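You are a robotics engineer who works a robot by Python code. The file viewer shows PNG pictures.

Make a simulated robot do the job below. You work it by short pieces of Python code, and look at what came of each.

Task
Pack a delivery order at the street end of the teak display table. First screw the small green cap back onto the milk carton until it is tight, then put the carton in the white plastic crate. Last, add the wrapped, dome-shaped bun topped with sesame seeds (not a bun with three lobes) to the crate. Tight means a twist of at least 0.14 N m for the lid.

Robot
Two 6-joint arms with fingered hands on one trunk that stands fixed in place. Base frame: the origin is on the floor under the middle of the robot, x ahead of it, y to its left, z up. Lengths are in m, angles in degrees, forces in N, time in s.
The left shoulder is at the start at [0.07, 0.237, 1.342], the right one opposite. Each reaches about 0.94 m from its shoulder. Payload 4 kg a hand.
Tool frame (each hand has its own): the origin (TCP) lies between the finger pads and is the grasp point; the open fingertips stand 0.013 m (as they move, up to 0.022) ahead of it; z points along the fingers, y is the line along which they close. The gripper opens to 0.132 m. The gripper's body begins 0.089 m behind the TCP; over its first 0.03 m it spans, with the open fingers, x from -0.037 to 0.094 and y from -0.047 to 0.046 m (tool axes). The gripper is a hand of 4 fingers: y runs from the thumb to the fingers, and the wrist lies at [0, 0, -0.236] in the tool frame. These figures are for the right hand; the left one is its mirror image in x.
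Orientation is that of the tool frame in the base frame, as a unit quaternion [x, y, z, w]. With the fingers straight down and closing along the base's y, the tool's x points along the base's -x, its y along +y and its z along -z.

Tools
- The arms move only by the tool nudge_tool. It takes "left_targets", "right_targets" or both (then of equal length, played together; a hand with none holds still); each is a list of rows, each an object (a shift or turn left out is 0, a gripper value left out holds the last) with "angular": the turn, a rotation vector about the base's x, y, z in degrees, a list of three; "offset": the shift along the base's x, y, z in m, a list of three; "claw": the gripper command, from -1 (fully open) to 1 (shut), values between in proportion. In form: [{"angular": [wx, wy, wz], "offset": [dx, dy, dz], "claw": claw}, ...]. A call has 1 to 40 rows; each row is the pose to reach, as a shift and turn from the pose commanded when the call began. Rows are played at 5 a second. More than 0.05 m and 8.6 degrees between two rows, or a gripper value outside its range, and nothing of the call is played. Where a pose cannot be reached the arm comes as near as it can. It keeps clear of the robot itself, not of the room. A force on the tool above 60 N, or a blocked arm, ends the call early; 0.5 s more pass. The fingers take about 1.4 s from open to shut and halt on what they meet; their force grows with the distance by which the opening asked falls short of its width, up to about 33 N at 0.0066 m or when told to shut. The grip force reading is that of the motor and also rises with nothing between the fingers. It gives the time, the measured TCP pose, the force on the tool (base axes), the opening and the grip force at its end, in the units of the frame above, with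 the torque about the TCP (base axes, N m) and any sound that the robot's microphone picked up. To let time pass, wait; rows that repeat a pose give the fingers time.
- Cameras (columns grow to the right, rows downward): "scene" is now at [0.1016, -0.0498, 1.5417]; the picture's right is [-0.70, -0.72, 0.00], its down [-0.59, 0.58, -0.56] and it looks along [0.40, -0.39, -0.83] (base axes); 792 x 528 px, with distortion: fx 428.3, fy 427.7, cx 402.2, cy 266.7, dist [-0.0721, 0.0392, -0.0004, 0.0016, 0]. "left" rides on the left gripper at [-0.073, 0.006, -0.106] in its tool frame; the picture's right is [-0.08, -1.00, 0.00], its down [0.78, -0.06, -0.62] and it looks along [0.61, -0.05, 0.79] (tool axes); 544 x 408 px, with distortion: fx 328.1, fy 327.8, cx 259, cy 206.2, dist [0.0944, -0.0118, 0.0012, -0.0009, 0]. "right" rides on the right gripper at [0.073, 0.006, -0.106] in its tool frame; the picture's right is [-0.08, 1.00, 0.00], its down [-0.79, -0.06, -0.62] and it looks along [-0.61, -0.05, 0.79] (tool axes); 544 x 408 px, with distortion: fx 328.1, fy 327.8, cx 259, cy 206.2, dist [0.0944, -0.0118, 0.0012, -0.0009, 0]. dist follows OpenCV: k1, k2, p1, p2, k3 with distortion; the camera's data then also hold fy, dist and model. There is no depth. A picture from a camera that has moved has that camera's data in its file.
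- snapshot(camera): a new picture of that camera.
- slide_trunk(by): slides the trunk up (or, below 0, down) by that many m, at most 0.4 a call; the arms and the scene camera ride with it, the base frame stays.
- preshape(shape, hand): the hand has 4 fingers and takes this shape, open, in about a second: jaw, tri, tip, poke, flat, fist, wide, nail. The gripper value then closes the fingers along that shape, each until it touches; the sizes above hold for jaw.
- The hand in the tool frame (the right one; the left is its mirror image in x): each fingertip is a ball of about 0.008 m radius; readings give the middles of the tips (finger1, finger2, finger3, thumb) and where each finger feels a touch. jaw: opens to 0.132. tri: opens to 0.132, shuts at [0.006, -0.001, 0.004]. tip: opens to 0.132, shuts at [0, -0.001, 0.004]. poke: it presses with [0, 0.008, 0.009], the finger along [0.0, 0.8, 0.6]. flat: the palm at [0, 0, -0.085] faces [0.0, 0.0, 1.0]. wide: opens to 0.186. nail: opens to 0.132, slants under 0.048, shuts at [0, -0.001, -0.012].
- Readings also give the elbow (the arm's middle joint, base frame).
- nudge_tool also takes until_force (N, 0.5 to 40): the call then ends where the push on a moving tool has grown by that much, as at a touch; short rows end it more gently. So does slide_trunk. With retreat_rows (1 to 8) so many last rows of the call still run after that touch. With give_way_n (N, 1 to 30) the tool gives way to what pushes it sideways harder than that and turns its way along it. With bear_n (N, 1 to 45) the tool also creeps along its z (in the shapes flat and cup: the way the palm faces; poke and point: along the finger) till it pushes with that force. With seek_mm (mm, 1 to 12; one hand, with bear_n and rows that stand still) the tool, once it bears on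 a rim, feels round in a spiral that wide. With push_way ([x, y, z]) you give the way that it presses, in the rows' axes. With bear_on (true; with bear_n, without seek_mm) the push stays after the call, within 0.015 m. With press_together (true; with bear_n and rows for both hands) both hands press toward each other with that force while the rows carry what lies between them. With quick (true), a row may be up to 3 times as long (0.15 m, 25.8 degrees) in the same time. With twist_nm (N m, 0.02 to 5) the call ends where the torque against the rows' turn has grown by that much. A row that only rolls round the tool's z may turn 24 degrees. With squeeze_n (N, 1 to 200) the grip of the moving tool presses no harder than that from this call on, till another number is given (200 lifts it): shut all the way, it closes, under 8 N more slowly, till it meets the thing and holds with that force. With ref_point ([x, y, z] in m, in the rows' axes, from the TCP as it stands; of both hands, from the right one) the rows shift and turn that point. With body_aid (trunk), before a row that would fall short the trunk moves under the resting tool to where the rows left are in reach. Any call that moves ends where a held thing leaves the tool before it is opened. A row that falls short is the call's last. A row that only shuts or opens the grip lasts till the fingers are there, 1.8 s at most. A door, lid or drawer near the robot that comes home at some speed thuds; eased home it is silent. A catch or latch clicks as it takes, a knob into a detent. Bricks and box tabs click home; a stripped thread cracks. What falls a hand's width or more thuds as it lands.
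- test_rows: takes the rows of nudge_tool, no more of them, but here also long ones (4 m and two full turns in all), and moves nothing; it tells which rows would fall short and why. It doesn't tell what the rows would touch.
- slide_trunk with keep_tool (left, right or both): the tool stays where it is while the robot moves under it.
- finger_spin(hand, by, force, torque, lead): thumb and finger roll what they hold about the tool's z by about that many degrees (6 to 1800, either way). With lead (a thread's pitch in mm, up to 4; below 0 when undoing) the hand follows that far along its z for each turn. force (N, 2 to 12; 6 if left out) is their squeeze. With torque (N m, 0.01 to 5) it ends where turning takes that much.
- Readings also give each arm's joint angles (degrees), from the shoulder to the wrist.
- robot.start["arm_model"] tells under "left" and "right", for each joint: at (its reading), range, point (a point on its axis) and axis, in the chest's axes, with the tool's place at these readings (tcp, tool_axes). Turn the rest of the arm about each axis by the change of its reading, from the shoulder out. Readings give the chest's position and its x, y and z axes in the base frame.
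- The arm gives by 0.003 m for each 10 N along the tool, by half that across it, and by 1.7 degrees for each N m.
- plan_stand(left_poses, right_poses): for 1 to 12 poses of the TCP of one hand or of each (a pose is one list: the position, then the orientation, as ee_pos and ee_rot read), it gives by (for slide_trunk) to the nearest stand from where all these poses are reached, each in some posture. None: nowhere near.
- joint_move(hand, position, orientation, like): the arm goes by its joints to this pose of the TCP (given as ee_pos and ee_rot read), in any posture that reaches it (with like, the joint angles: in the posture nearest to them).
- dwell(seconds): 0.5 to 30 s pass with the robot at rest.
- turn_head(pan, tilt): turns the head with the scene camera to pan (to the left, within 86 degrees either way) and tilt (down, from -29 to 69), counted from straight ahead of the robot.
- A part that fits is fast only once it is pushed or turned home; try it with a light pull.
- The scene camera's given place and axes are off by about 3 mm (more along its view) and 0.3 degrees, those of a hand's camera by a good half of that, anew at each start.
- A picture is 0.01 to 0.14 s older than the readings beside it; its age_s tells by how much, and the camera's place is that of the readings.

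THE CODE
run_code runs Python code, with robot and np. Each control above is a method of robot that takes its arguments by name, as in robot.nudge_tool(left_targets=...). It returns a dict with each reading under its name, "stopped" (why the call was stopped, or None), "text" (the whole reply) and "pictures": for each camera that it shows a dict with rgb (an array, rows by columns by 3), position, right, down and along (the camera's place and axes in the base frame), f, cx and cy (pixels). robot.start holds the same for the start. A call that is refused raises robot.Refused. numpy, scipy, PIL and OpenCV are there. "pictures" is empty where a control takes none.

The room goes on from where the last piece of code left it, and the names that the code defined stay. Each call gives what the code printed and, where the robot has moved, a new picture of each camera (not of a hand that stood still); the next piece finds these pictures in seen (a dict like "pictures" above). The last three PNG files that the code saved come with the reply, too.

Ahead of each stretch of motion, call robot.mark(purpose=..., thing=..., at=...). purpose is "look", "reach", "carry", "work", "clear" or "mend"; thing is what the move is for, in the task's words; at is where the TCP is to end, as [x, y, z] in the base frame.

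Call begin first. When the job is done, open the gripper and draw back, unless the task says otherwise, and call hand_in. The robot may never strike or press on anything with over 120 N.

Request:
begin()

```text
The code runs in /workdir/runs/start0.
clock: 0.0
left_ee_pos: [0.6988, 0.2373, 0.9677]
left_ee_rot: [0.001, 1.0, 0.0, 0.0]
left_force: [-1.1, -0.5, -0.8]
left_torque: [0.02, -0.01, 0.05]
left_finger_gap: 0.1315
left_grip_force: 0.0
left_shape: jaw
left_fingertips: [[-0.0227, 0.0739, 0.0054], [0.0002, 0.0737, 0.0053], [0.0232, 0.0741, 0.0055], [-0.0005, -0.0766, 0.0037]]
left_joint angles: [49.5, 0.0, 0.0, 57.6, 0.0, -107.1, 90.0]
left_elbow: [0.3662, 0.2363, 1.1339]
right_ee_pos: [0.4084, -0.4324, 1.1641]
right_ee_rot: [0.0, 1.0, 0.0, 0.001]
right_force: [-0.3, -0.6, -0.4]
right_torque: [0.0, 0.02, -0.03]
right_finger_gap: 0.1316
right_grip_force: 0.0
right_shape: jaw
right_fingertips: [[0.0233, 0.0738, 0.0052], [0.0003, 0.0741, 0.0053], [-0.0226, 0.0736, 0.0053], [0.001, -0.0754, 0.0041]]
right_joint angles: [-0.4, 107.4, 0.0, 121.8, 104.7, -80.5, -59.3]
right_elbow: [0.1032, -0.5749, 1.4485]
trunk travel left (down, up): [-0.825, 0.115]
chest position: [-0.0006, 0.0004, 1.3422]
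chest axes: [[1.0, -0.0002, -0.0003], [0.0002, 1.0, 0.0001], [0.0003, -0.0001, 1.0]]
head pan, tilt: [-44.2, 55.8]
at 0 s; pictures: scene, right, left
```

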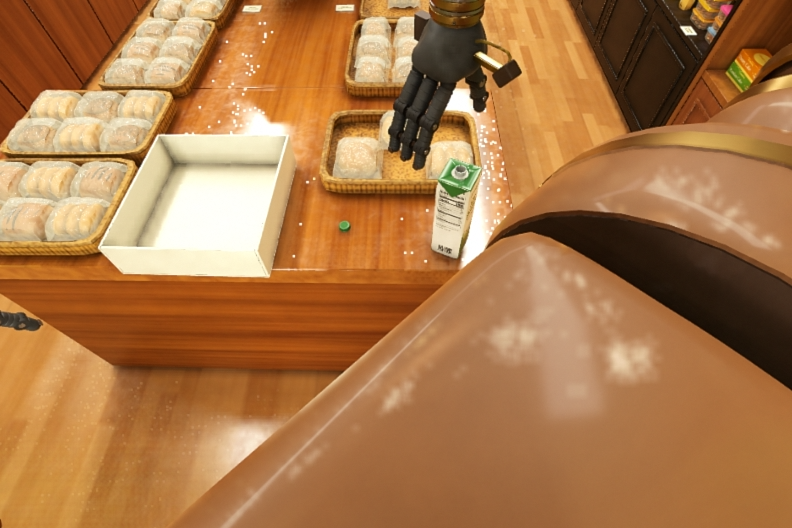

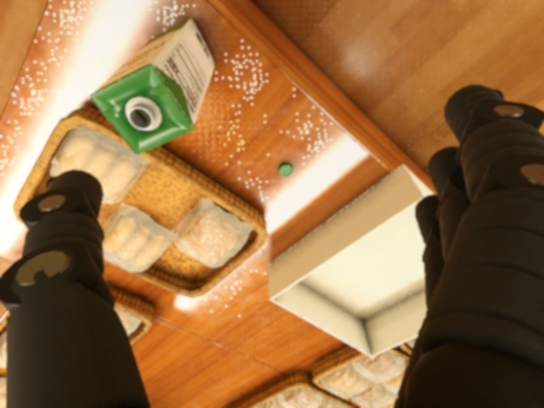

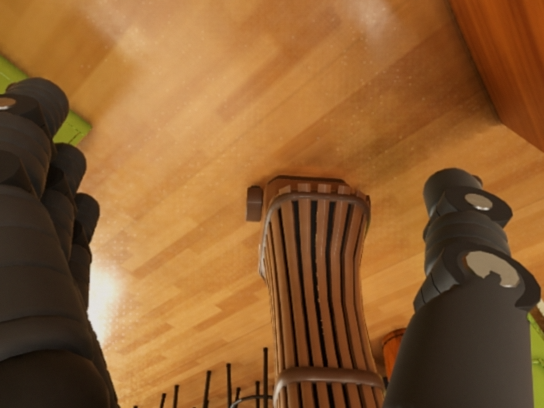

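```python
import numpy as np, cv2, json
from PIL import Image
S=robot.start
print(S.keys())
for k,v in S.items():
    if k not in('pictures','text'): print(k, v)
for c,p in S['pictures'].items():
    print(c,{k:(v if k!='rgb' else v.shape) for k,v in p.items()})
P0=S['pictures']
def crop(p,x0,y0,x1,y1,s,name):
    im=Image.fromarray(p['rgb']).crop((x0,y0,x1,y1)).resize(((x1-x0)*s,(y1-y0)*s),Image.BICUBIC); im.save(name)
crop(P0['scene'],300,80,520,280,5,'a.png')
crop(P0['right'],0,0,330,310,3,'b.png')
```

```text
dict_keys(['stopped', 'text', 'clock', 'left_ee_pos', 'left_ee_rot', 'left_force', 'left_torque', 'left_finger_gap', 'left_grip_force', 'left_shape', 'left_fingertips', 'left_joint angles', 'left_elbow', 'right_ee_pos', 'right_ee_rot', 'right_force', 'right_torque', 'right_finger_gap', 'right_grip_force', 'right_shape', 'right_fingertips', 'right_joint angles', 'right_elbow', 'trunk travel left (down, up)', 'chest position', 'chest axes', 'head pan, tilt', 'pictures', 'arm_model'])
stopped None
clock 0.0
left_ee_pos [0.6988, 0.2373, 0.9677]
left_ee_rot [0.001, 1.0, 0.0, 0.0]
left_force [-1.1, -0.5, -0.8]
left_torque [0.02, -0.01, 0.05]
left_finger_gap 0.1315
left_grip_force 0.0
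left_shape jaw
left_fingertips [[-0.0227, 0.0739, 0.0054], [0.0002, 0.0737, 0.0053], [0.0232, 0.0741, 0.0055], [-0.0005, -0.0766, 0.0037]]
left_joint angles [49.5, 0.0, 0.0, 57.6, 0.0, -107.1, 90.0]
left_elbow [0.3662, 0.2363, 1.1339]
right_ee_pos [0.4084, -0.4324, 1.1641]
right_ee_rot [0.0, 1.0, 0.0, 0.001]
right_force [-0.3, -0.6, -0.4]
right_torque [0.0, 0.02, -0.03]
right_finger_gap 0.1316
right_grip_force 0.0
right_shape jaw
right_fingertips [[0.0233, 0.0738, 0.0052], [0.0003, 0.0741, 0.0053], [-0.0226, 0.0736, 0.0053], [0.001, -0.0754, 0.0041]]
right_joint angles [-0.4, 107.4, 0.0, 121.8, 104.7, -80.5, -59.3]
right_elbow [0.1032, -0.5749, 1.4485]
trunk travel left (down, up) [-0.825, 0.115]
chest position [-0.0006, 0.0004, 1.3422]
chest axes [[1.0, -0.0002, -0.0003], [0.0002, 1.0, 0.0001], [0.0003, -0.0001, 1.0]]
head pan, tilt [-44.2, 55.8]
arm_model {'left': {'at': [49.54, 0.0, 0.0, 57.6, 0.0, -107.13, 90.0], 'range': [[-66.0, 170.0], [-23.0, 147.0], [0.0, 0.0], [2.0, 144.0], [-164.0, 164.0], [-115.0, 115.0], [-172.0, 172.0]], 'point': [[0.0696, 0.1639, 0.0003], [0.0696, 0.2368, 0.0003], [0.1514, 0.2368, -0.0695], [0.3626, 0.2368, -0.2084], [0.4763, 0.2368, -0.2061], [0.6982, 0.2368, -0.1376], [0.6982, 0.2368, -0.1926]], 'axis': [[0.0, -1.0, 0.0001], [0.6487, 0.0, 0.761], [0.0, 0.0, 0.0], [0.0, -1.0, 0.0], [-0.9555, 0.0, -0.295], [0.0, -1.0, 0.0], [-0.0004, 0.0, 1.0]], 'slides': [False, False, False, False, False, False, False], 'tcp': [0.6983, 0.2368, -0.3739], 'tool_axes': [[-1.0, 0.0, -0.0004], [0.0, 1.0, 0.0], [0.0004, 0.0, -1.0]]}, 'right': {'at': [-0.44, 107.38, 0.0, 121.85, 104.66, -80.55, -59.3], 'range': [[-66.0, 170.0], [-23.0, 147.0], [0.0, 0.0], [2.0, 144.0], [-164.0, 164.0], [-115.0, 115.0], [-172.0, 172.0]], 'point': [[0.0696, -0.1637, 0.0003], [0.0696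, -0.2366, 0.0003], [0.0698, -0.3392, 0.0324], [0.1016, -0.5787, 0.1071], [0.2109, -0.549, 0.097], [0.408, -0.432, 0.059], [0.408, -0.432, 0.004]], 'axis': [[0.0, -1.0, 0.0001], [-1.0, 0.0, 0.0074], [0.0, 0.0, 0.0], [0.007, 0.2988, 0.9543], [0.8483, 0.5035, -0.1639], [0.5105, -0.8599, 0.0003], [0.0004, -0.0001, -1.0]], 'slides': [False, False, False, False, False, False, False], 'tcp': [0.4081, -0.432, -0.1774], 'tool_axes': [[-1.0, 0.0001, -0.0004], [0.0001, 1.0, -0.0001], [0.0004, -0.0001, -1.0]]}}
scene {'position': array([ 0.1016, -0.0498,  1.5417]), 'right': array([-6.972e-01, -7.169e-01,  2.000e-04]), 'down': array([-0.5934,  0.577 , -0.5612]), 'along': array([ 0.4022, -0.3914, -0.8277]), 'f': 428.3, 'cx': 402.2, 'cy': 266.7, 'fy': 427.7, 'dist': array([-0.0721,  0.0392, -0.0004,  0.0016,  0.    ]), 'model': 'radial', 'age_s': 0.046, 'rgb': (528, 792, 3)}
right {'position': array([ 0.3355, -0.4263,  1.2706]), 'right': array([7.80e-02, 9.97e-01, 1.00e-04]), 'down': array([ 0.786 , -0.0616,  0.6152]), 'along': array([ 0.6133, -0.0478, -0.7884]), 'f': 328.1, 'cx': 259.0, 'cy': 206.2, 'fy': 327.8, 'dist': array([ 0.0944, -0.0118,  0.0012, -0.0009,  0.    ]), 'model': 'radial', 'age_s': 0.042, 'rgb': (408, 544, 3)}
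left {'position': array([0.7698, 0.2417, 1.0738]), 'right': array([ 0.0755, -0.9971, -0.0013]), 'down': array([-0.7846, -0.0601,  0.617 ]), 'along': array([-0.6153, -0.0456, -0.787 ]), 'f': 328.1, 'cx': 259.0, 'cy': 206.2, 'fy': 327.8, 'dist': array([ 0.0944, -0.0118,  0.0012, -0.0009,  0.    ]), 'model': 'radial', 'age_s': 0.036, 'rgb': (408, 544, 3)}
at 0 s; pictures: a.png, b.png
```

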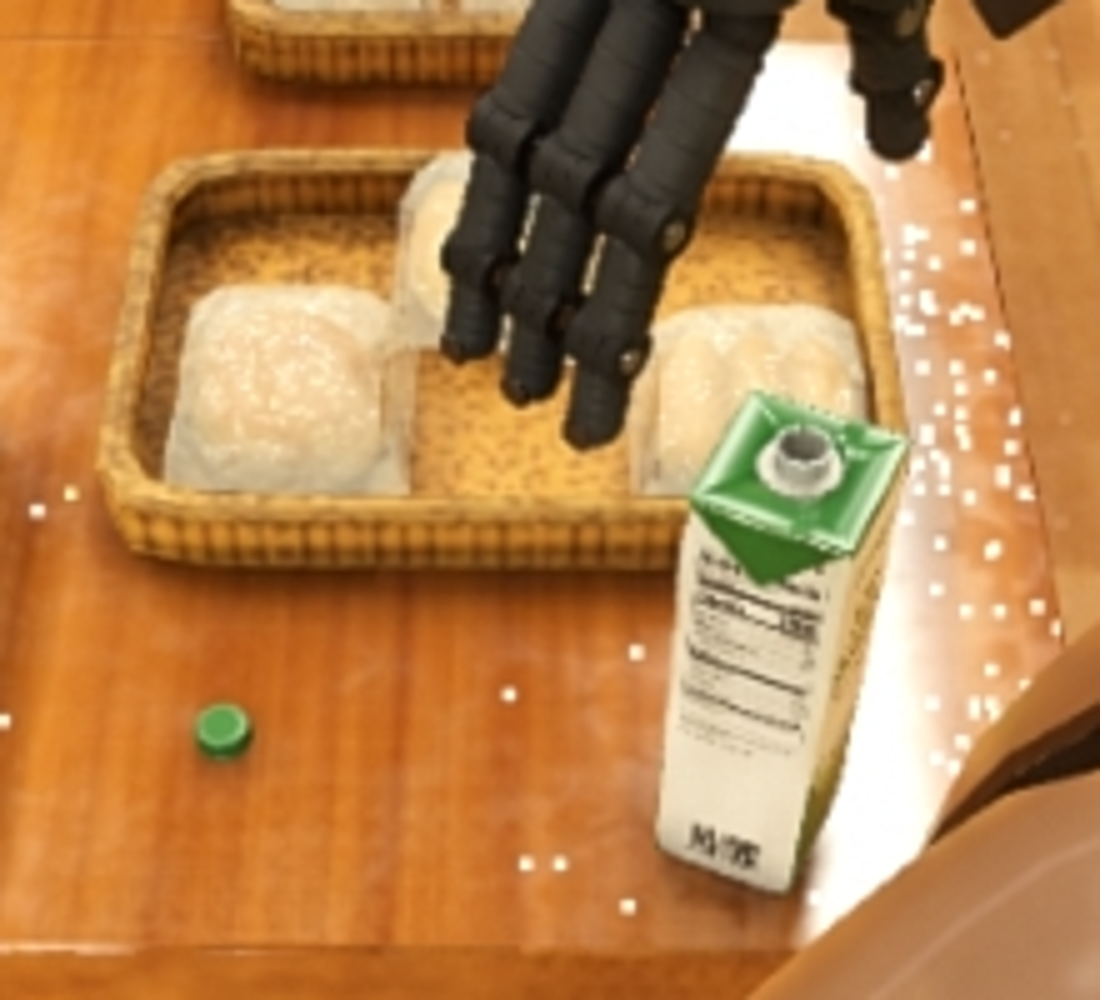

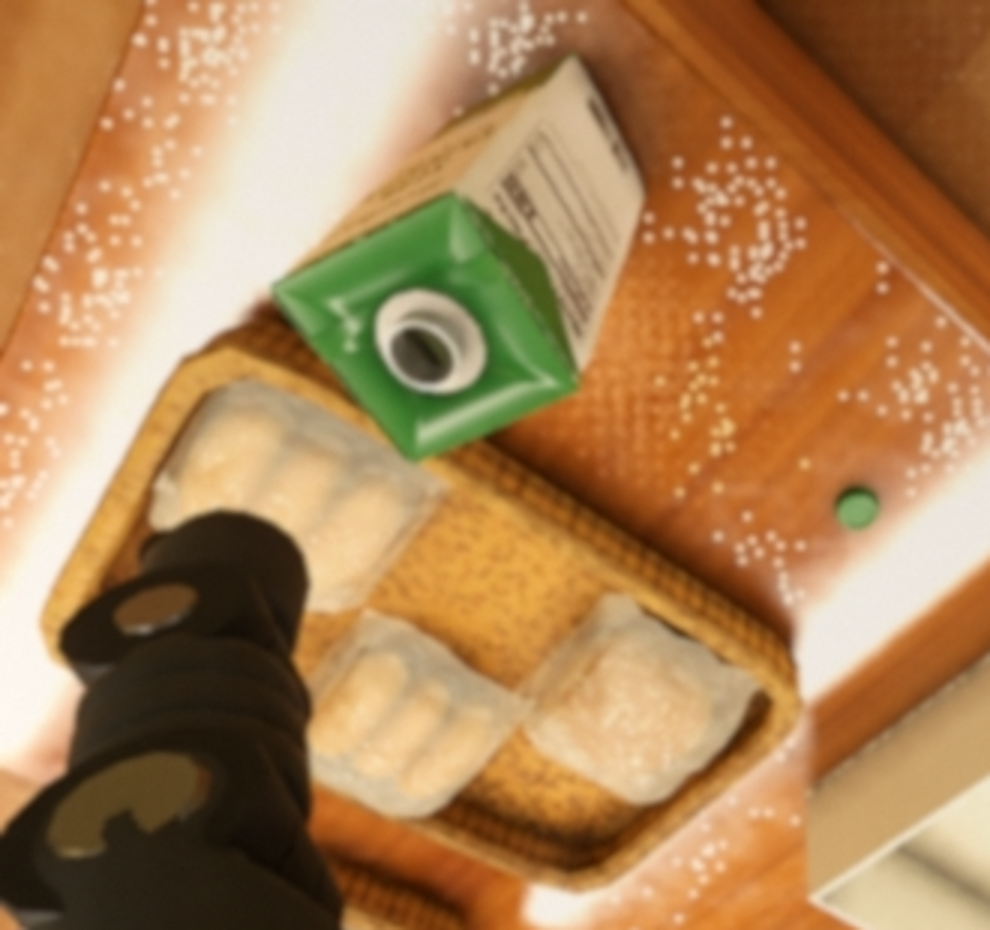

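```python
from scipy.spatial.transform import Rotation as Rot
def Kof(p): return np.array([[p['f'],0,p['cx']],[0,p.get('fy',p['f']),p['cy']],[0,0,1.]])
def Rof(p):
    R=np.stack([p['right'],p['down'],p['along']],1); u,_,vt=np.linalg.svd(R); return u@vt
def ray(p,uv):
    x=cv2.undistortPointsIter(np.array([[uv]],float),Kof(p),np.array(p['dist'],float),None,None,(3,100,1e-10))[0,0]
    d=Rof(p)@np.array([x[0],x[1],1]); return np.array(p['position'],float),d/np.linalg.norm(d)
def proj(p,X):
    X=np.atleast_2d(np.array(X,float)); Xc=(X-p['position'])@Rof(p)
    uv,_=cv2.projectPoints(Xc,np.zeros(3),np.zeros(3),Kof(p),np.array(p['dist'],float)); return uv[:,0]
def tri(*obs):
    A=np.zeros((3,3));b=np.zeros(3);rs=[]
    for p,uv in obs:
        o,d=ray(p,uv);M=np.eye(3)-np.outer(d,d);A+=M;b+=M@o;rs.append((o,M))
    X=np.linalg.solve(A,b); return X.round(4),[round(float(np.linalg.norm(M@(X-o))),4) for o,M in rs]
def onz(p,uv,z):
    o,d=ray(p,uv); return (o+d*(z-o[2])/d[2]).round(4)
sc,rc=P0['scene'],P0['right']
A=lambda x,y:(300+(x+.5)/5-.5,80+(y+.5)/5-.5)
B=lambda x,y:((x+.5)/3-.5,(y+.5)/3-.5)
for n,a,b in [('cap',(223,724),(857,511)),('spout',(803,447),(419,351)),('c_near_left',(692,497),(578,381)),('c_near_right',(856,551),(451,192)),('c_far_right',(908,437),(273,290)),('c_far_left',(753,391),(417,461)),('bot nl',(657,848),(645,190)),('bot nr',(790,893),(574,55)),('bun',(285,385),(635,710))]:
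    print(n,tri((sc,A(*a)),(rc,B(*b))))
crop(sc,80,110,320,300,5,'a.png')
crop(rc,250,140,470,380,4,'b.png')
```

```text
cap (array([ 0.6549, -0.4026,  0.7655]), [0.0044, 0.0044])
spout (array([ 0.4471, -0.5383,  0.993 ]), [0.0028, 0.0028])
c_near_left (array([ 0.4639, -0.4973,  0.983 ]), [0.0029, 0.0029])
c_near_right (array([ 0.4063, -0.5202,  0.9827]), [0.0011, 0.0011])
c_far_right (array([ 0.4279, -0.5749,  0.9883]), [0.0015, 0.0015])
c_far_left (array([ 0.4861, -0.5541,  0.9851]), [0.0023, 0.0023])
bot nl (array([ 0.4662, -0.4991,  0.7629]), [0.0029, 0.0029])
bot nr (array([ 0.4076, -0.5207,  0.767 ]), [0.0013, 0.0013])
bun (array([ 0.7862, -0.5571,  0.7909]), [0.0067, 0.0067])
at 0 s; pictures: a.png, b.png
```

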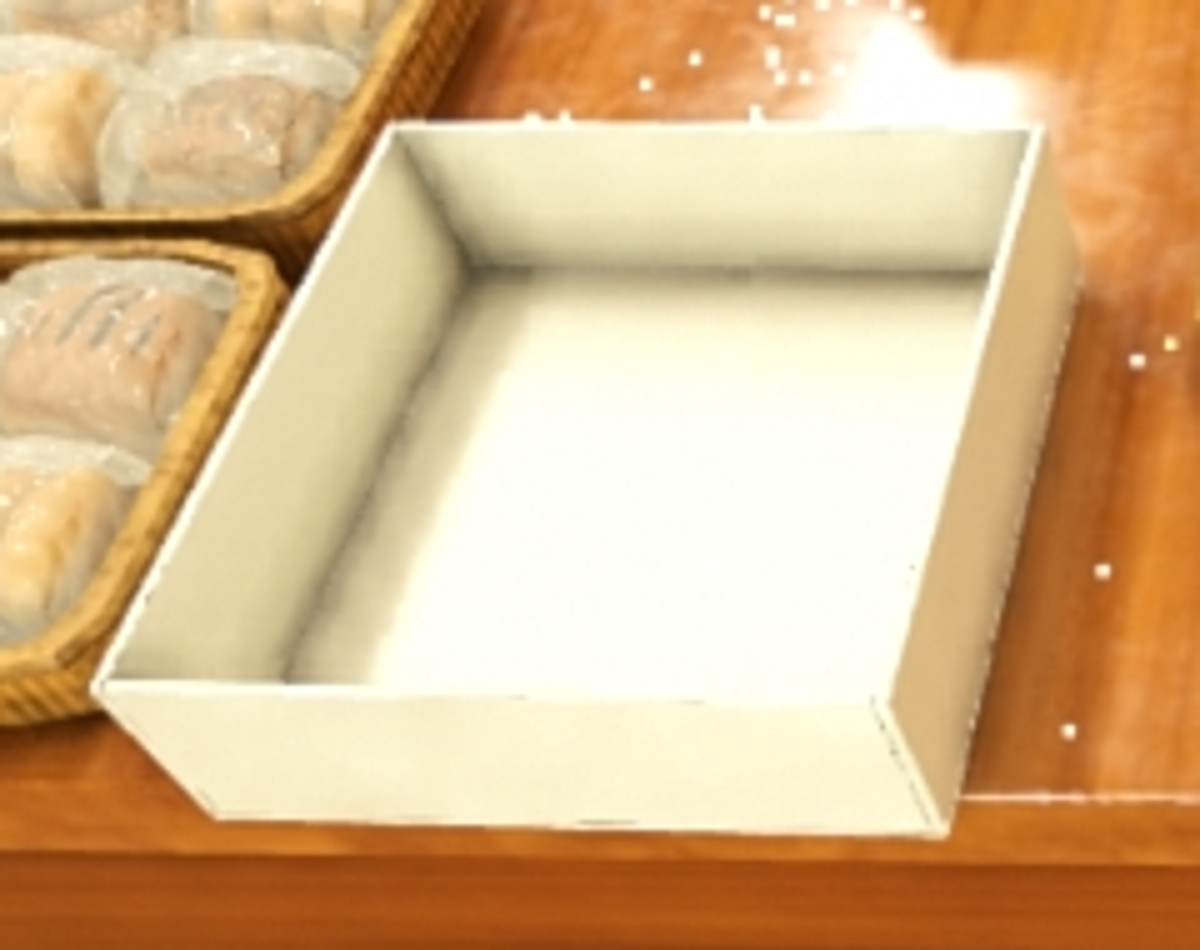

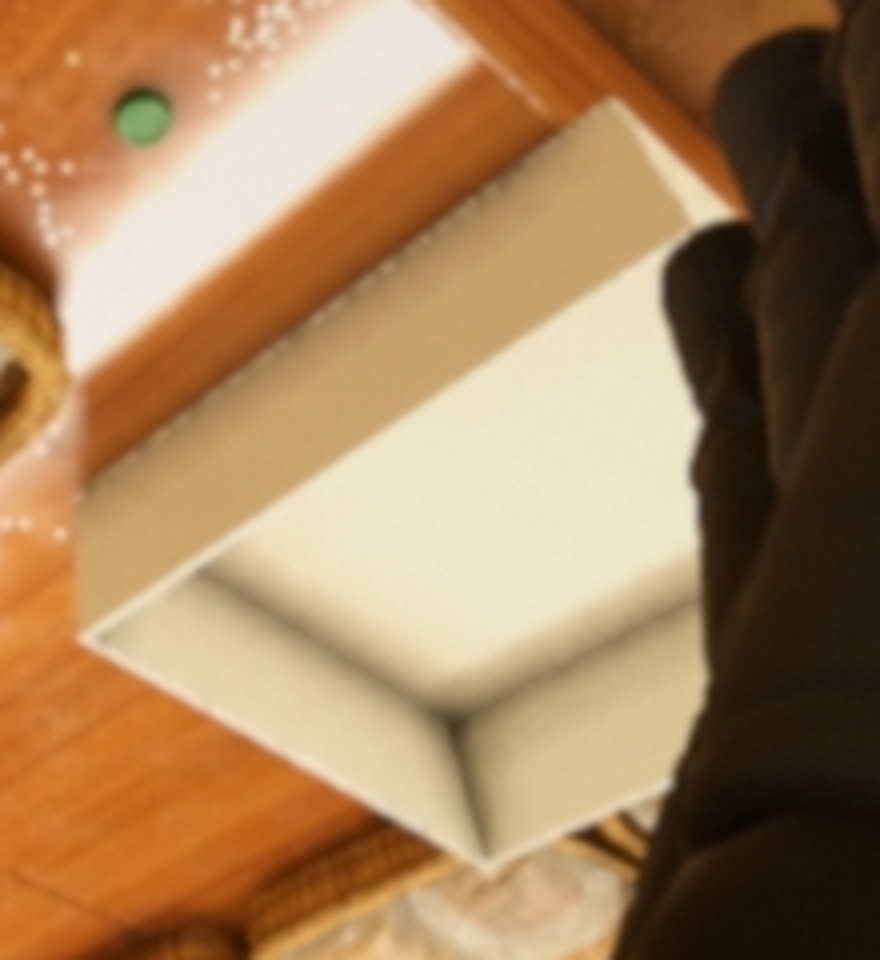

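```python
A2=lambda x,y:(80+(x+.5)/5-.5,110+(y+.5)/5-.5)
B2=lambda x,y:(250+(x+.5)/4-.5,140+(y+.5)/4-.5)
for n,a,b in [('top far right',(1044,124),(79,638)),('top far left',(390,122),(486,871)),('bot near right',(948,836),(612,97)),('top near right',(890,706),(692,226)),('inner far left bottom',(470,268),(455,722)),('bot far right',(1080,270),(78,497))]:
    print(n,tri((sc,A2(*a)),(rc,B2(*b))))
for z in (0.86,0.87):
  print([onz(sc,A2(*a),z) for a in [(1044,124),(390,122),(92,690),(890,706)]])
for z in (0.755,0.765):
  print([onz(sc,A2(*a),z) for a in [(948,836),(215,818),(1080,270)]])
print('table edge',[onz(sc,a,0.76) for a in [(5,278),(200,282),(430,284),(511,200),(497,100)]])
print('basket',[onz(sc,A(*a),0.81) for a in [(100,490),(150,155),(860,160),(905,430)]])
print(robot.start['text'][:300])
```

```text
top far right (array([ 0.9212, -0.4508,  0.846 ]), [0.0051, 0.0051])
top far left (array([ 1.1672, -0.2132,  0.8452]), [0.0044, 0.0044])
bot near right (array([ 0.6653, -0.1932,  0.7542]), [0.0033, 0.0033])
top near right (array([ 0.6671, -0.1945,  0.8485]), [0.0027, 0.0027])
inner far left bottom (array([ 1.1522, -0.2099,  0.7558]), [0.0063, 0.0063])
bot far right (array([ 0.9169, -0.4482,  0.753 ]), [0.0056, 0.0056])
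[array([ 0.9123, -0.446 ,  0.86  ]), array([ 1.1522, -0.2118,  0.86  ]), array([0.9008, 0.0417, 0.86  ]), array([ 0.6611, -0.1923,  0.86  ])]
[array([ 0.9004, -0.4402,  0.87  ]), array([ 1.1368, -0.2094,  0.87  ]), array([0.8891, 0.0403, 0.87  ]), array([ 0.6529, -0.1902,  0.87  ])]
[array([ 0.6687, -0.1931,  0.755 ]), array([0.9111, 0.0434, 0.755 ]), array([ 0.9229, -0.4499,  0.755 ])]
[array([ 0.6615, -0.1912,  0.765 ]), array([0.9009, 0.0422, 0.765 ]), array([ 0.9125, -0.4448,  0.765 ])]
table edge [array([1.0818, 0.2427, 0.76  ]), array([ 0.7609, -0.0738,  0.76  ]), array([ 0.4076, -0.4309,  0.76  ]), array([ 0.4369, -0.7523,  0.76  ]), array([ 0.7209, -1.0547,  0.76  ])]
basket [array([ 0.7837, -0.4343,  0.81  ]), array([ 0.9751, -0.6172,  0.81  ]), array([ 0.6962, -0.8963,  0.81  ]), array([ 0.539 , -0.7457,  0.81  ])]
clock: 0.0
left_ee_pos: [0.6988, 0.2373, 0.9677]
left_ee_rot: [0.001, 1.0, 0.0, 0.0]
left_force: [-1.1, -0.5, -0.8]
left_torque: [0.02, -0.01, 0.05]
left_finger_gap: 0.1315
left_grip_force: 0.0
left_shape: jaw
left_fingertips: [[-0.0227, 0.0739, 0.0054], [0.0002, 0.0737, 0.0053], [0.0232, 0.0741, 0.
at 0 s; pictures: none, as the robot has not moved
```

```python
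from scipy.optimize import least_squares
AM=S['arm_model']
def fk(q,side='right',chest=(0,0,1.3422),full=False):
    m=AM[side]; R=np.eye(3); t=np.zeros(3); pts=[]
    for i in range(7):
        a=np.array(m['axis'][i]); p=np.array(m['point'][i]); pts.append(R@p+t+chest)
        if np.linalg.norm(a)<.5: continue
        Ri=Rot.from_rotvec(a/np.linalg.norm(a)*np.radians(q[i]-m['at'][i])).as_matrix()
        t=R@(p-Ri@p)+t; R=R@Ri
    pos=R@np.array(m['tcp'])+t+chest; Rt=R@np.array(m['tool_axes']).T
    return (pos,Rt,pts) if full else (pos,Rt)
idx=[0,1,3,4,5,6]
def ik(pos,Rt,q0,h=1.3422,side='right'):
    rg=np.array(AM[side]['range'])[idx]
    def f(x):
        q=np.zeros(7);q[idx]=x;p,R=fk(q,side,(0,0,h))
        return np.r_[(p-pos)*10,Rot.from_matrix(R@Rt.T).as_rotvec()]
    x0=np.clip(np.array(q0,float)[idx],rg[:,0]+.01,rg[:,1]-.01)
    r=least_squares(f,x0,bounds=(rg[:,0],rg[:,1]),x_scale=50);q=np.zeros(7);q[idx]=r.x
    return q.round(1),round(float(np.linalg.norm(r.fun)),3)
Rdown=Rot.from_quat([0,1,0,0]).as_matrix()
def Rz(a): return Rot.from_euler('z',a,degrees=True).as_matrix()
def pose_R(yaw,tilt=0,taz=None):
    # yaw about base z; then tool z tilted toward azimuth taz
    taz=yaw if taz is None else taz
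    ax=np.array([np.sin(np.radians(taz)),-np.cos(np.radians(taz)),0])
    return Rot.from_rotvec(ax*np.radians(tilt)).as_matrix()@Rz(yaw)@Rdown
q0=S['right_joint angles']
def show(n,pos,R,h,q=q0):
    qq,e=ik(np.array(pos),R,q,h); pts=fk(qq,'right',(0,0,h),True)[2]
    print(n,'h',h,qq,e,'elbow',pts[3].round(3),'wrist',pts[5].round(3)); return qq
for h in (1.3422,1.28,1.22,1.16,1.1):
    show('cap',[0.655,-0.403,0.768],pose_R(0),h)
    show('spout',[0.447,-0.538,1.01],pose_R(0),h)
    show('carton45',[0.446,-0.537,0.93],pose_R(21.7,45),h)
    show('carton30',[0.446,-0.537,0.93],pose_R(21.7,30),h)
    show('crate45',[0.87,-0.10,0.935],pose_R(0,45),h)
    show('bun',[0.786,-0.557,0.78],pose_R(-45,35,-30),h)
    show('bun in crate',[0.81,-0.22,0.78],pose_R(-15,35,0),h)
    print()
```

```text
cap h 1.3422 [  46.9   14.2    0.    26.    10.   -74.1 -103.2] 0.0 elbow [ 0.345 -0.324  1.128] wrist [ 0.655 -0.403  1.004]
spout h 1.3422 [  2.7  69.3   0.  101.3  70.2 -96.7 -79.4] 0.0 elbow [ 0.107 -0.572  1.217] wrist [ 0.447 -0.538  1.246]
carton45 h 1.3422 [ -40.2   87.2    0.    85.7  154.9  -35.4 -172. ] 0.314 elbow [ 0.082 -0.595  1.309] wrist [ 0.339 -0.651  1.089]
carton30 h 1.3422 [ -32.3   90.     0.    95.6  104.6  -40.1 -118.8] 0.22 elbow [ 0.096 -0.595  1.326] wrist [ 0.386 -0.593  1.143]
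crate45 h 1.3422 [ 53.6 -11.8   0.   31.4 -17.8 -41.5 -74.7] 0.0 elbow [ 0.371 -0.163  1.159] wrist [ 0.703 -0.1    1.103]
bun h 1.3422 [ 50.   19.7   0.   10.2   3.8 -18.5 -59.2] 0.354 elbow [ 0.348 -0.357  1.15 ] wrist [ 0.614 -0.473  0.966]
bun in crate h 1.3422 [ 53.1  -1.3   0.   10.2  -2.6 -26.8 -72.3] 0.042 elbow [ 0.375 -0.228  1.152] wrist [ 0.666 -0.221  0.971]

cap h 1.28 [  41.4   15.7    0.    46.4   11.7  -88.8 -100.7] 0.0 elbow [ 0.321 -0.334  1.042] wrist [ 0.655 -0.403  1.005]
spout h 1.28 [  6.6  75.7   0.  103.2  77.5 -99.6 -77.1] 0.0 elbow [ 0.111 -0.584  1.196] wrist [ 0.447 -0.538  1.247]
carton45 h 1.28 [ -34.    90.     0.    79.4  155.2  -54.3 -169.9] 0.495 elbow [ 0.095 -0.595  1.263] wrist [ 0.369 -0.689  1.078]
carton30 h 1.28 [ -20.2   90.     0.    95.7  102.4  -59.4 -114.3] 0.352 elbow [ 0.099 -0.595  1.269] wrist [ 0.421 -0.592  1.151]
crate45 h 1.28 [ 52.1 -12.6   0.   44.4 -15.8 -52.8 -78.7] 0.0 elbow [ 0.365 -0.158  1.09 ] wrist [ 0.703 -0.1    1.102]
bun h 1.28 [ 56.2  20.6   0.   10.2   3.7 -29.8 -61.3] 0.107 elbow [ 0.366 -0.363  1.12 ] wrist [ 0.648 -0.483  0.967]
bun in crate h 1.28 [ 43.3  -1.5   0.   40.6  -1.9 -48.9 -73.5] 0.0 elbow [ 0.338 -0.227  1.041] wrist [ 0.674 -0.22   0.974]

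cap h 1.22 [ 41.   16.9   0.   56.7  12.8 -98.8 -99.3] 0.0 elbow [ 0.318 -0.341  0.982] wrist [ 0.655 -0.403  1.004]
spout h 1.22 [ -7.4 103.8   0.  103.3 101.8 -79.7 -76.9] 0.0 elbow [ 0.112 -0.585  1.301] wrist [ 0.447 -0.538  1.246]
carton45 h 1.22 [ -17.6   90.     0.    81.3  132.5  -69.1 -145.1] 0.601 elbow [ 0.099 -0.595  1.211] wrist [ 0.417 -0.678  1.11 ]
carton30 h 1.22 [  -9.8   90.     0.    96.6  100.9  -73.3 -110.3] 0.416 elbow [ 0.1   -0.595  1.215] wrist [ 0.438 -0.587  1.157]
crate45 h 1.22 [ 53.9 -13.2   0.   51.2 -14.9 -61.1 -80.6] 0.0 elbow [ 0.37  -0.155  1.04 ] wrist [ 0.703 -0.1    1.103]
bun h 1.22 [ 53.4  21.9   0.   27.1   5.  -48.4 -61.1] 0.0 elbow [ 0.355 -0.37   1.047] wrist [ 0.669 -0.489  0.974]
bun in crate h 1.22 [ 41.7  -1.6   0.   53.5  -1.8 -60.2 -73.9] 0.0 elbow [ 0.331 -0.227  0.974] wrist [ 0.674 -0.22   0.974]

cap h 1.16 [  42.8   18.     0.    63.5   13.7 -107.3  -98.3] 0.0 elbow [ 0.324 -0.347  0.931] wrist [ 0.655 -0.403  1.004]
spout h 1.16 [ -3.2 109.5   0.  101.7 108.5 -83.  -78.9] 0.0 elbow [ 0.107 -0.575  1.278] wrist [ 0.447 -0.538  1.246]
carton45 h 1.16 [  -3.8   90.     0.    86.1  118.5  -80.7 -127.8] 0.643 elbow [ 0.101 -0.595  1.158] wrist [ 0.439 -0.65   1.136]
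carton30 h 1.16 [ 1.000e-01  9.000e+01  0.000e+00  9.750e+01  1.004e+02 -8.400e+01
 -1.070e+02] 0.436 elbow [ 0.101 -0.595  1.16 ] wrist [ 0.444 -0.582  1.161]
crate45 h 1.16 [ 57.4 -13.6   0.   54.8 -14.3 -68.1 -81.6] 0.0 elbow [ 0.38  -0.152  0.999] wrist [ 0.703 -0.1    1.103]
bun h 1.16 [ 50.6  23.5   0.   41.8   6.4 -60.6 -60.5] 0.0 elbow [ 0.344 -0.379  0.976] wrist [ 0.669 -0.489  0.974]
bun in crate h 1.16 [ 42.8  -1.7   0.   61.7  -1.8 -69.5 -74.1] 0.0 elbow [ 0.336 -0.226  0.919] wrist [ 0.675 -0.22   0.974]

cap h 1.1 [  46.2   18.8    0.    67.8   14.2 -114.9  -97.7] 0.0 elbow [ 0.336 -0.352  0.888] wrist [ 0.655 -0.403  1.004]
spout h 1.1 [ -1.4 117.2   0.   98.5 116.8 -84.8 -82.4] 0.0 elbow [ 0.105 -0.555  1.263] wrist [ 0.447 -0.538  1.246]
carton45 h 1.1 [   7.8   90.     0.    90.1  111.5  -89.6 -117. ] 0.634 elbow [ 0.101 -0.595  1.105] wrist [ 0.439 -0.626  1.151]
carton30 h 1.1 [   9.8   90.     0.    98.2  100.5  -92.4 -104.3] 0.416 elbow [ 0.1   -0.595  1.106] wrist [ 0.438 -0.577  1.164]
crate45 h 1.1 [ 62.2 -13.7   0.   55.9 -13.6 -74.  -82.1] 0.0 elbow [ 0.392 -0.152  0.966] wrist [ 0.703 -0.1    1.102]
bun h 1.1 [ 51.9  24.7   0.   49.4   7.  -69.4 -60.7] 0.0 elbow [ 0.345 -0.386  0.924] wrist [ 0.669 -0.489  0.974]
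bun in crate h 1.1 [ 45.5  -1.8   0.   67.1  -1.8 -77.6 -74.3] 0.0 elbow [ 0.347 -0.225  0.872] wrist [ 0.674 -0.22   0.974]
at 0 s; pictures: none, as the robot has not moved
```

```python
np.set_printoptions(suppress=True,linewidth=170)
cur={'pos':np.array(S['right_ee_pos']),'R':Rot.from_quat(S['right_ee_rot']).as_matrix()}
def rows_path(p0,R0,wps,step=0.035,astep=7.0,claw0=None):
    # wps: list of (pos,R,claw); linear pieces
    rows=[];pp,RR,cc=np.array(p0),R0,claw0
    for p,R,c in wps:
        p=np.array(p,float);rv=Rot.from_matrix(R@RR.T).as_rotvec()
        n=max(1,int(np.ceil(max(np.linalg.norm(p-pp)/step,np.degrees(np.linalg.norm(rv))/astep))))
        for i in range(1,n+1):
            s=i/n;Ri=Rot.from_rotvec(rv*s).as_matrix()@RR
            r={'offset':list(map(float,pp+(p-pp)*s-p0)),'angular':list(map(float,np.degrees(Rot.from_matrix(Ri@R0.T).as_rotvec())))}
            if c is not None: r['claw']=float(c if cc is None else cc+(c-cc)*s)
            rows.append(r)
        pp,RR=p,R; cc=c if c is not None else cc
    return rows
rows=rows_path(cur['pos'],cur['R'],[([0.58,-0.41,1.05],pose_R(25),None),([0.655,-0.403,0.86],pose_R(45),None),([0.655,-0.403,0.77],pose_R(45),None)])
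print(robot.test_rows(right_targets=rows)['text'])
for tgt,yaw in [([0.655,-0.403,0.88],45),([0.6,-0.39,1.0],35),([0.55,-0.38,1.08],30),([0.52,-0.38,1.1],20),([0.56,-0.33,1.02],30)]:
    q1,e=ik(np.array(tgt),pose_R(yaw),[30,30,0,70,20,-90,-110]);print(tgt,q1,e)
    for s in np.linspace(0,1,9):
        q=np.array(q0)*(1-s)+q1*s;p,R=fk(q);print('   ',round(s,2),p.round(3),R[:,2].round(2),'d spout',round(np.linalg.norm(p-[0.447,-0.538,1.0]),3))
```

```text
right hand would fall short: row 5, 6, 7, 8, 9, 10, 11, 12, 13, 14, 15 (row 5: joint 2 at its end (1 is at the shoulder); short by 0.02 m and 2.0 degrees; another posture of the arm reaches the last pose; with body_aid the robot looks for a place from which the rows are in reach)
right fingertips at the last pose, as now bent (base frame): [[0.586, -0.367, 0.766], [0.603, -0.35, 0.766], [0.619, -0.334, 0.766], [0.708, -0.456, 0.767]]
[0.655, -0.403, 0.88] [  40.9   16.7    0.    55.3   12.7  -97.2 -144.5] 0.0
    0.0 [ 0.409 -0.432  1.165] [ 0.  0. -1.] d spout 0.2
    0.12 [ 0.465 -0.487  1.166] [ 0.18 -0.   -0.98] d spout 0.175
    0.25 [ 0.508 -0.54   1.153] [ 0.3  -0.02 -0.95] d spout 0.165
    0.38 [ 0.54  -0.582  1.123] [ 0.35 -0.05 -0.93] d spout 0.16
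    0.5 [ 0.566 -0.602  1.075] [ 0.35 -0.06 -0.93] d spout 0.155
    0.62 [ 0.591 -0.595  1.018] [ 0.31 -0.05 -0.95] d spout 0.156
    0.75 [ 0.615 -0.557  0.96 ] [ 0.23 -0.03 -0.97] d spout 0.174
    0.88 [ 0.638 -0.49   0.911] [ 0.12 -0.   -0.99] d spout 0.216
    1.0 [ 0.655 -0.403  0.88 ] [ 0.  0. -1.] d spout 0.276
[0.6, -0.39, 1.0] [  32.    24.2    0.    88.7   26.1 -115.  -124.6] 0.112
    0.0 [ 0.409 -0.432  1.165] [ 0.  0. -1.] d spout 0.2
    0.12 [ 0.44  -0.464  1.157] [ 0.1  -0.   -0.99] d spout 0.174
    0.25 [ 0.468 -0.49   1.143] [ 0.18 -0.01 -0.98] d spout 0.153
    0.38 [ 0.494 -0.508  1.123] [ 0.23 -0.02 -0.97] d spout 0.135
    0.5 [ 0.518 -0.515  1.097] [ 0.25 -0.03 -0.97] d spout 0.122
    0.62 [ 0.54  -0.508  1.067] [ 0.25 -0.02 -0.97] d spout 0.119
    0.75 [ 0.562 -0.485  1.038] [ 0.22 -0.01 -0.98] d spout 0.133
    0.88 [ 0.583 -0.445  1.014] [ 0.17  0.01 -0.99] d spout 0.165
    1.0 [ 0.601 -0.391  0.997] [ 0.1   0.03 -0.99] d spout 0.213
[0.55, -0.38, 1.08] [  26.2   38.8    0.   107.6   51.4 -115.  -103.2] 0.264
    0.0 [ 0.409 -0.432  1.165] [ 0.  0. -1.] d spout 0.2
    0.12 [ 0.424 -0.446  1.157] [ 0.06  0.01 -1.  ] d spout 0.184
    0.25 [ 0.441 -0.455  1.147] [ 0.11  0.02 -0.99] d spout 0.168
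    0.38 [ 0.458 -0.46   1.134] [ 0.15  0.04 -0.99] d spout 0.156
    0.5 [ 0.475 -0.458  1.121] [ 0.19  0.05 -0.98] d spout 0.147
    0.62 [ 0.494 -0.451  1.107] [ 0.21  0.07 -0.98] d spout 0.146
    0.75 [ 0.512 -0.436  1.094] [ 0.22  0.08 -0.97] d spout 0.154
    0.88 [ 0.53  -0.413  1.084] [ 0.23  0.11 -0.97] d spout 0.172
    1.0 [ 0.548 -0.383  1.077] [ 0.22  0.13 -0.97] d spout 0.2
[0.52, -0.38, 1.1] [  24.1   45.3    0.   113.2   60.  -115.   -87. ] 0.255
    0.0 [ 0.409 -0.432  1.165] [ 0.  0. -1.] d spout 0.2
    0.12 [ 0.419 -0.441  1.158] [ 0.04  0.01 -1.  ] d spout 0.187
    0.25 [ 0.43  -0.446  1.148] [ 0.08  0.03 -1.  ] d spout 0.175
    0.38 [ 0.443 -0.448  1.138] [ 0.12  0.04 -0.99] d spout 0.165
    0.5 [ 0.457 -0.445  1.128] [ 0.15  0.06 -0.99] d spout 0.159
    0.62 [ 0.471 -0.437  1.118] [ 0.17  0.07 -0.98] d spout 0.157
    0.75 [ 0.487 -0.425  1.109] [ 0.19  0.09 -0.98] d spout 0.162
    0.88 [ 0.502 -0.407  1.102] [ 0.2   0.11 -0.97] d spout 0.175
    1.0 [ 0.517 -0.384  1.097] [ 0.2   0.14 -0.97] d spout 0.195
[0.56, -0.33, 1.02] [  23.4   25.4    0.   106.2   35.6 -115.  -108.3] 0.244
    0.0 [ 0.409 -0.432  1.165] [ 0.  0. -1.] d spout 0.2
    0.12 [ 0.428 -0.448  1.149] [ 0.07  0.01 -1.  ] d spout 0.175
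    0.25 [ 0.448 -0.457  1.13 ] [ 0.13  0.02 -0.99] d spout 0.153
    0.38 [ 0.468 -0.46   1.108] [ 0.18  0.03 -0.98] d spout 0.135
    0.5 [ 0.489 -0.454  1.086] [ 0.21  0.04 -0.98] d spout 0.127
    0.62 [ 0.509 -0.439  1.063] [ 0.23  0.05 -0.97] d spout 0.133
    0.75 [ 0.528 -0.414  1.043] [ 0.24  0.07 -0.97] d spout 0.154
    0.88 [ 0.546 -0.378  1.027] [ 0.23  0.09 -0.97] d spout 0.189
    1.0 [ 0.56  -0.333  1.016] [ 0.2   0.12 -0.97] d spout 0.235
at 0 s; pictures: scene
```

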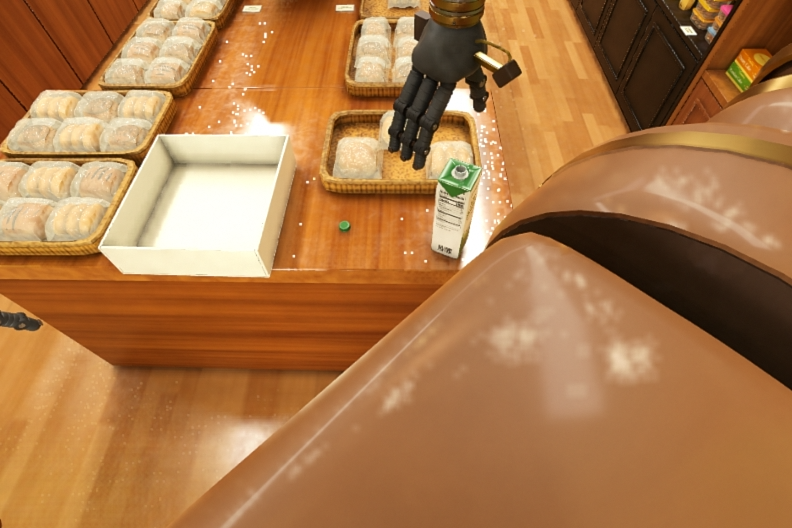

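```python
CART=np.array([0.446,-0.537]);CYAW=21.7
def dcart(X):
    X=np.atleast_2d(X);l=(X-[*CART,0.875])@Rz(CYAW);d=np.maximum(np.abs(l)-[0.033,0.033,0.13],0);return np.linalg.norm(d,axis=1)
HP=np.array([[0,-.085,.013],[.04,.111,.0],[-.04,.111,.0],[0,.08,.013],[0,0,.013],[.1,.03,-.089],[.1,-.03,-.089],[.11,0,-.11],[-.04,.046,-.089],[-.04,-.046,-.089],[0,-.085,-.06],[0,.11,-.06]])
def clear(q,h=1.3422):
    p,R,pts=fk(q,'right',(0,0,h),True);X=p+HP@R.T
    fa=np.array([pts[3]*(1-s)+pts[5]*s for s in np.linspace(0,1,8)])
    return round(dcart(X).min(),3),round(dcart(fa).min()-0.06,3)
for tgt,yaw,tilt in [([0.60,-0.41,1.07],25,15),([0.62,-0.40,1.05],30,20),([0.62,-0.39,1.08],25,22)]:
    q1,e=ik(np.array(tgt),pose_R(yaw,tilt,0),[30,30,0,70,20,-90,-110]);print(tgt,q1,e)
    for s in np.linspace(0,1,7):
        q=np.array(q0)*(1-s)+q1*s;p,R=fk(q);print('   ',round(s,2),p.round(3),R[:,2].round(2),clear(q))
    q=q1
    for s in np.linspace(0,1,5)[1:]:
        p=np.array(tgt)*(1-s)+s*np.array([0.655,-0.403,0.85]);q,e=ik(p,pose_R(yaw*(1-s)+45*s,tilt*(1-s),0),q);print('      ',q,e,clear(q))
```

```text
[0.6, -0.41, 1.07] [  32.2   31.1    0.    99.    33.  -114.9 -109.9] 0.0
    0.0 [ 0.409 -0.432  1.165] [ 0.  0. -1.] (np.float64(0.147), np.float64(0.344))
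    0.17 [ 0.443 -0.464  1.157] [ 0.12 -0.01 -0.99] (np.float64(0.141), np.float64(0.327))
    0.33 [ 0.477 -0.486  1.143] [ 0.22 -0.02 -0.98] (np.float64(0.126), np.float64(0.294))
    0.5 [ 0.509 -0.495  1.123] [ 0.27 -0.03 -0.96] (np.float64(0.114), np.float64(0.247))
    0.67 [ 0.541 -0.486  1.101] [ 0.3  -0.03 -0.95] (np.float64(0.114), np.float64(0.194))
    0.83 [ 0.572 -0.458  1.082] [ 0.29 -0.02 -0.96] (np.float64(0.133), np.float64(0.147))
    1.0 [ 0.6  -0.41  1.07] [ 0.26  0.   -0.97] (np.float64(0.137), np.float64(0.128))
       [  31.7   26.6    0.    91.    26.8 -111.4 -119.5] 0.0 (np.float64(0.103), np.float64(0.121))
       [  32.7   22.6    0.    80.9   21.3 -106.8 -128.6] 0.0 (np.float64(0.082), np.float64(0.111))
       [  35.4   19.1    0.    68.1   16.5 -100.8 -137.1] 0.0 (np.float64(0.086), np.float64(0.099))
       [  40.9   16.1    0.    50.3   12.1  -92.3 -145.2] 0.0 (np.float64(0.107), np.float64(0.096))
[0.62, -0.4, 1.05] [  29.6   29.2    0.    99.    30.2 -107.5 -115.4] 0.0
    0.0 [ 0.409 -0.432  1.165] [ 0.  0. -1.] (np.float64(0.147), np.float64(0.344))
    0.17 [ 0.447 -0.462  1.154] [ 0.14 -0.   -0.99] (np.float64(0.137), np.float64(0.324))
    0.33 [ 0.485 -0.482  1.136] [ 0.25 -0.01 -0.97] (np.float64(0.121), np.float64(0.287))
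    0.5 [ 0.52  -0.49   1.114] [ 0.32 -0.02 -0.95] (np.float64(0.112), np.float64(0.238))
    0.67 [ 0.555 -0.48   1.089] [ 0.35 -0.02 -0.93] (np.float64(0.118), np.float64(0.184))
    0.83 [ 0.589 -0.451  1.066] [ 0.36 -0.02 -0.93] (np.float64(0.111), np.float64(0.139))
    1.0 [ 0.62  -0.401  1.05 ] [ 0.34 -0.   -0.94] (np.float64(0.12), np.float64(0.127))
       [  30.1   25.2    0.    90.7   25.3 -105.8 -123.4] 0.0 (np.float64(0.095), np.float64(0.12))
       [  31.9   21.7    0.    80.5   20.7 -103.  -131.1] 0.0 (np.float64(0.083), np.float64(0.11))
       [  35.1   18.7    0.    67.8   16.3  -98.9 -138.3] 0.0 (np.float64(0.091), np.float64(0.098))
       [  40.9   16.1    0.    50.3   12.1  -92.3 -145.2] 0.0 (np.float64(0.107), np.float64(0.096))
[0.62, -0.39, 1.08] [  31.4   29.     0.   102.2   30.5 -109.9 -108.8] 0.0
    0.0 [ 0.409 -0.432  1.165] [ 0.  0. -1.] (np.float64(0.147), np.float64(0.344))
    0.17 [ 0.445 -0.459  1.155] [ 0.14 -0.   -0.99] (np.float64(0.138), np.float64(0.325))
    0.33 [ 0.482 -0.477  1.14 ] [ 0.25 -0.01 -0.97] (np.float64(0.125), np.float64(0.29))
    0.5 [ 0.518 -0.481  1.122] [ 0.32 -0.02 -0.95] (np.float64(0.12), np.float64(0.243))
    0.67 [ 0.554 -0.47   1.104] [ 0.37 -0.02 -0.93] (np.float64(0.13), np.float64(0.19))
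    0.83 [ 0.589 -0.44   1.088] [ 0.38 -0.02 -0.92] (np.float64(0.135), np.float64(0.145))
    1.0 [ 0.62  -0.39   1.081] [ 0.38 -0.   -0.93] (np.float64(0.143), np.float64(0.132))
       [  30.9   25.2    0.    93.6   25.7 -107.7 -118.4] 0.0 (np.float64(0.111), np.float64(0.126))
       [  31.9   21.8    0.    83.    21.  -104.5 -127.7] 0.0 (np.float64(0.088), np.float64(0.116))
       [  34.9   18.8    0.    69.4   16.5  -99.8 -136.6] 0.0 (np.float64(0.09), np.float64(0.101))
       [  40.9   16.1    0.    50.3   12.1  -92.3 -145.2] 0.0 (np.float64(0.107), np.float64(0.096))
at 0 s; pictures: none, as the robot has not moved
```

```python
def brief(r):
    for k in ('stopped','clock','right_ee_pos','right_ee_rot','right_force','right_torque','right_finger_gap','right_grip_force','right_fingertips','right_joint angles','chest position'):
        if k in r: print(k,r[k])
LOG=[]
def upd(r):
    LOG.append(r); cur['pos']=np.array(r['right_ee_pos']); cur['R']=Rot.from_quat(r['right_ee_rot']).as_matrix(); cur['q']=r['right_joint angles']; return r
robot.mark(purpose='reach',thing='small green cap',at=[0.655,-0.403,0.768])
r=upd(robot.preshape(shape='tip',hand='right')); print(r['text'])
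R1=pose_R(30,20,0)
r=upd(robot.joint_move(hand='right',position=[0.62,-0.40,1.05],orientation=list(map(float,Rot.from_matrix(R1).as_quat())),like=[29.6,29.2,0,99,30.2,-107.5,-115.4])); print(r['text'])
```

```text
clock: 0.9
left_ee_pos: [0.6988, 0.2374, 0.9677]
left_ee_rot: [0.001, 1.0, 0.0, 0.0]
left_force: [0.3, 0.5, 0.2]
left_torque: [-0.02, -0.01, 0.01]
left_finger_gap: 0.1315
left_grip_force: 0.0
left_shape: jaw
left_fingertips: [[-0.0227, 0.0739, 0.0054], [0.0002, 0.0737, 0.0053], [0.0232, 0.0741, 0.0055], [-0.0005, -0.0766, 0.0037]]
left_joint angles: [49.5, 0.0, 0.0, 57.6, 0.0, -107.1, 90.0]
left_elbow: [0.3662, 0.2363, 1.1339]
right_ee_pos: [0.4084, -0.4324, 1.164]
right_ee_rot: [0.0, 1.0, 0.0, 0.001]
right_force: [-1.0, -0.4, -0.1]
right_torque: [0.0, 0.03, -0.02]
right_finger_gap: 0.1317
right_grip_force: 0.0
right_shape: tip
right_fingertips: [[0.0229, 0.1009, -0.0098], [0.0003, 0.0741, 0.0053], [-0.0227, 0.0995, -0.0094], [0.0001, -0.0765, 0.0043]]
right_joint angles: [-0.4, 107.4, 0.0, 121.8, 104.7, -80.5, -59.3]
right_elbow: [0.1032, -0.5749, 1.4485]
trunk travel left (down, up): [-0.825, 0.115]
chest position: [-0.0006, 0.0004, 1.3422]
chest axes: [[1.0, -0.0002, -0.0003], [0.0002, 1.0, 0.0001], [0.0003, -0.0001, 1.0]]
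head pan, tilt: [-44.2, 55.8]
clock: 5.1
left_ee_pos: [0.699, 0.2373, 0.9675]
left_ee_rot: [0.001, 1.0, 0.0, 0.0]
left_force: [-0.2, 0.1, 0.0]
left_torque: [0.0, 0.0, 0.01]
left_finger_gap: 0.1315
left_grip_force: 0.0
left_shape: jaw
left_fingertips: [[-0.0227, 0.0739, 0.0054], [0.0002, 0.0737, 0.0053], [0.0232, 0.0741, 0.0055], [-0.0005, -0.0766, 0.0037]]
left_joint angles: [49.7, 0.0, 0.0, 57.8, 0.0, -107.4, 90.0]
left_elbow: [0.3645, 0.2353, 1.133]
right_ee_pos: [0.6197, -0.3996, 1.0498]
right_ee_rot: [-0.254, 0.952, -0.044, 0.168]
right_force: [-0.1, -0.5, -0.3]
right_torque: [0.03, 0.01, 0.02]
right_finger_gap: 0.1316
right_grip_force: 0.1
right_shape: tip
right_fingertips: [[0.023, 0.1025, -0.0115], [0.0003, 0.0741, 0.0053], [-0.023, 0.1029, -0.0124], [0.0001, -0.0765, 0.0043]]
right_joint angles: [29.8, 29.2, 0.0, 99.2, 30.5, -107.8, -115.2]
right_elbow: [0.2564, -0.4119, 1.0835]
trunk travel left (down, up): [-0.825, 0.115]
chest position: [0.0011, 0.0007, 1.3404]
chest axes: [[1.0, -0.0003, -0.0005], [0.0003, 1.0, 0.0], [0.0005, 0.0, 1.0]]
head pan, tilt: [-44.2, 55.8]
at 5 s; pictures: scene, right
```

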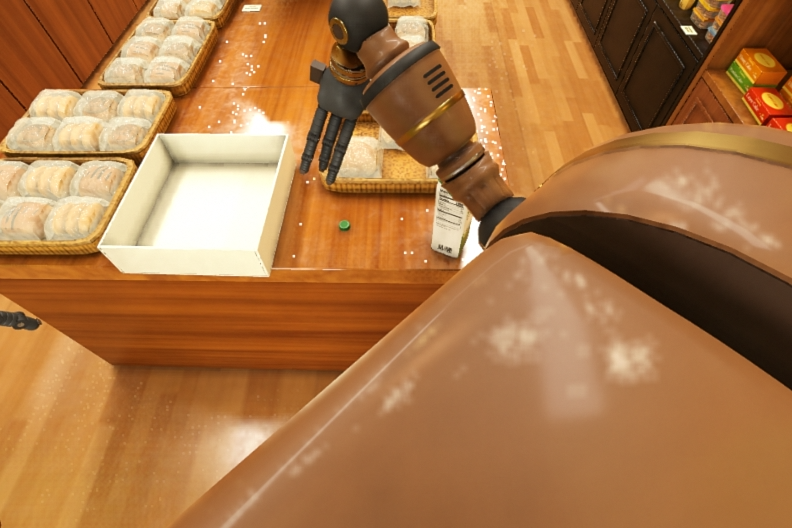

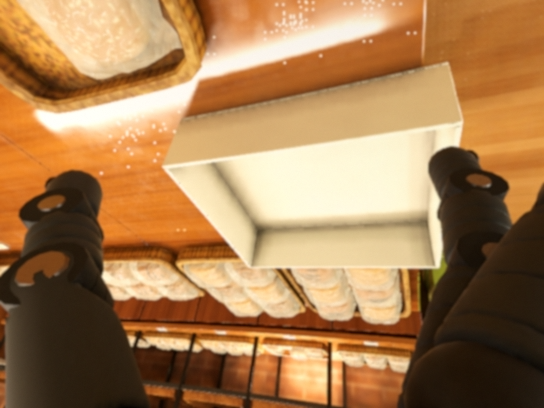

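```python
P1=dict(seen)
cmd={'pos':np.array([0.62,-0.40,1.05]),'R':R1,'claw':-1.0}
from scipy.interpolate import CubicSpline, PchipInterpolator
def smooth_rows(wps,step=0.04,astep=7.5,ease=True,nmin=1):
    P=np.array([cmd['pos']]+[w[0] for w in wps],float);Rs=[cmd['R']]+[w[1] for w in wps]
    C=[cmd['claw']]
    for w in wps: C.append(w[2] if len(w)>2 and w[2] is not None else C[-1])
    seg=[max(np.linalg.norm(P[i+1]-P[i])/step,np.degrees(Rot.from_matrix(Rs[i+1]@Rs[i].T).magnitude())/astep,1e-3) for i in range(len(wps))]
    T=np.r_[0,np.cumsum(seg)]
    from scipy.spatial.transform import Slerp
    sl=Slerp(T,Rot.from_matrix(np.array(Rs)));ps=PchipInterpolator(T,P) if len(T)>2 else (lambda t:P[0]+(P[1]-P[0])*t/T[1])
    n=max(nmin,int(np.ceil(T[-1]))+(1 if ease else 0))
    while True:
        w=np.ones(n)
        if ease and n>=3: w[0]=.55;w[-1]=.45
        ts=np.minimum(np.cumsum(w)/w.sum()*T[-1],T[-1]);rows=[];pp,RR=P[0],Rs[0];ok=True
        for t in ts:
            p=ps(t);R=sl(t).as_matrix()
            if np.linalg.norm(p-pp)>min(.049,step*1.2) or np.degrees(Rot.from_matrix(R@RR.T).magnitude())>8.4: ok=False
            pp,RR=p,R
            row={'offset':list(map(float,p-P[0])),'angular':list(map(float,np.degrees(Rot.from_matrix(R@Rs[0].T).as_rotvec())))}
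            if max(C)!=min(C): row['claw']=float(np.interp(t,T,C))
            rows.append(row)
        if ok: break
        n+=1
    return rows,(P[-1],Rs[-1],C[-1])
def go(wps,step=0.04,astep=7.5,ease=True,nmin=1,hold=0,**kw):
    rows,end=smooth_rows(wps,step,astep,ease,nmin);rows+= [dict(rows[-1])]*hold
    r=upd(robot.nudge_tool(right_targets=rows,**kw))
    if r['stopped'] is None: cmd['pos'],cmd['R'],cmd['claw']=end
    else: cmd['pos'],cmd['R'],cmd['claw']=cur['pos'].copy(),cur['R'].copy(),end[2]
    brief(r);return r
def test(wps,**kw):
    rows,end=smooth_rows(wps,**kw);print(len(rows),robot.test_rows(right_targets=rows)['text'])
gap2claw=lambda g:1-g/0.066
w=[([0.655,-0.403,0.86],pose_R(45),gap2claw(0.05))]
test(w)
r=go(w);P2=r['pictures']
```

```text
6 every row is in reach
right fingertips at the last pose, as now bent (base frame): [[0.566, -0.346, 0.872], [0.603, -0.351, 0.855], [0.598, -0.314, 0.872], [0.709, -0.457, 0.856]]
stopped None
clock 7.4
right_ee_pos [0.655, -0.4028, 0.8581]
right_ee_rot [-0.382, 0.924, 0.0, 0.0]
right_force [0.2, -0.1, 0.3]
right_torque [0.0, -0.02, 0.0]
right_finger_gap 0.0489
right_grip_force 0.1
right_fingertips [[0.0232, 0.1022, -0.0121], [0.0008, 0.0319, 0.0056], [-0.0232, 0.1017, -0.0116], [0.0001, -0.0338, 0.0031]]
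right_joint angles [40.8, 16.3, 0.0, 52.6, 12.4, -94.5, -144.9]
chest position [-0.0001, 0.0005, 1.3397]
at 7 s; pictures: scene, right
```

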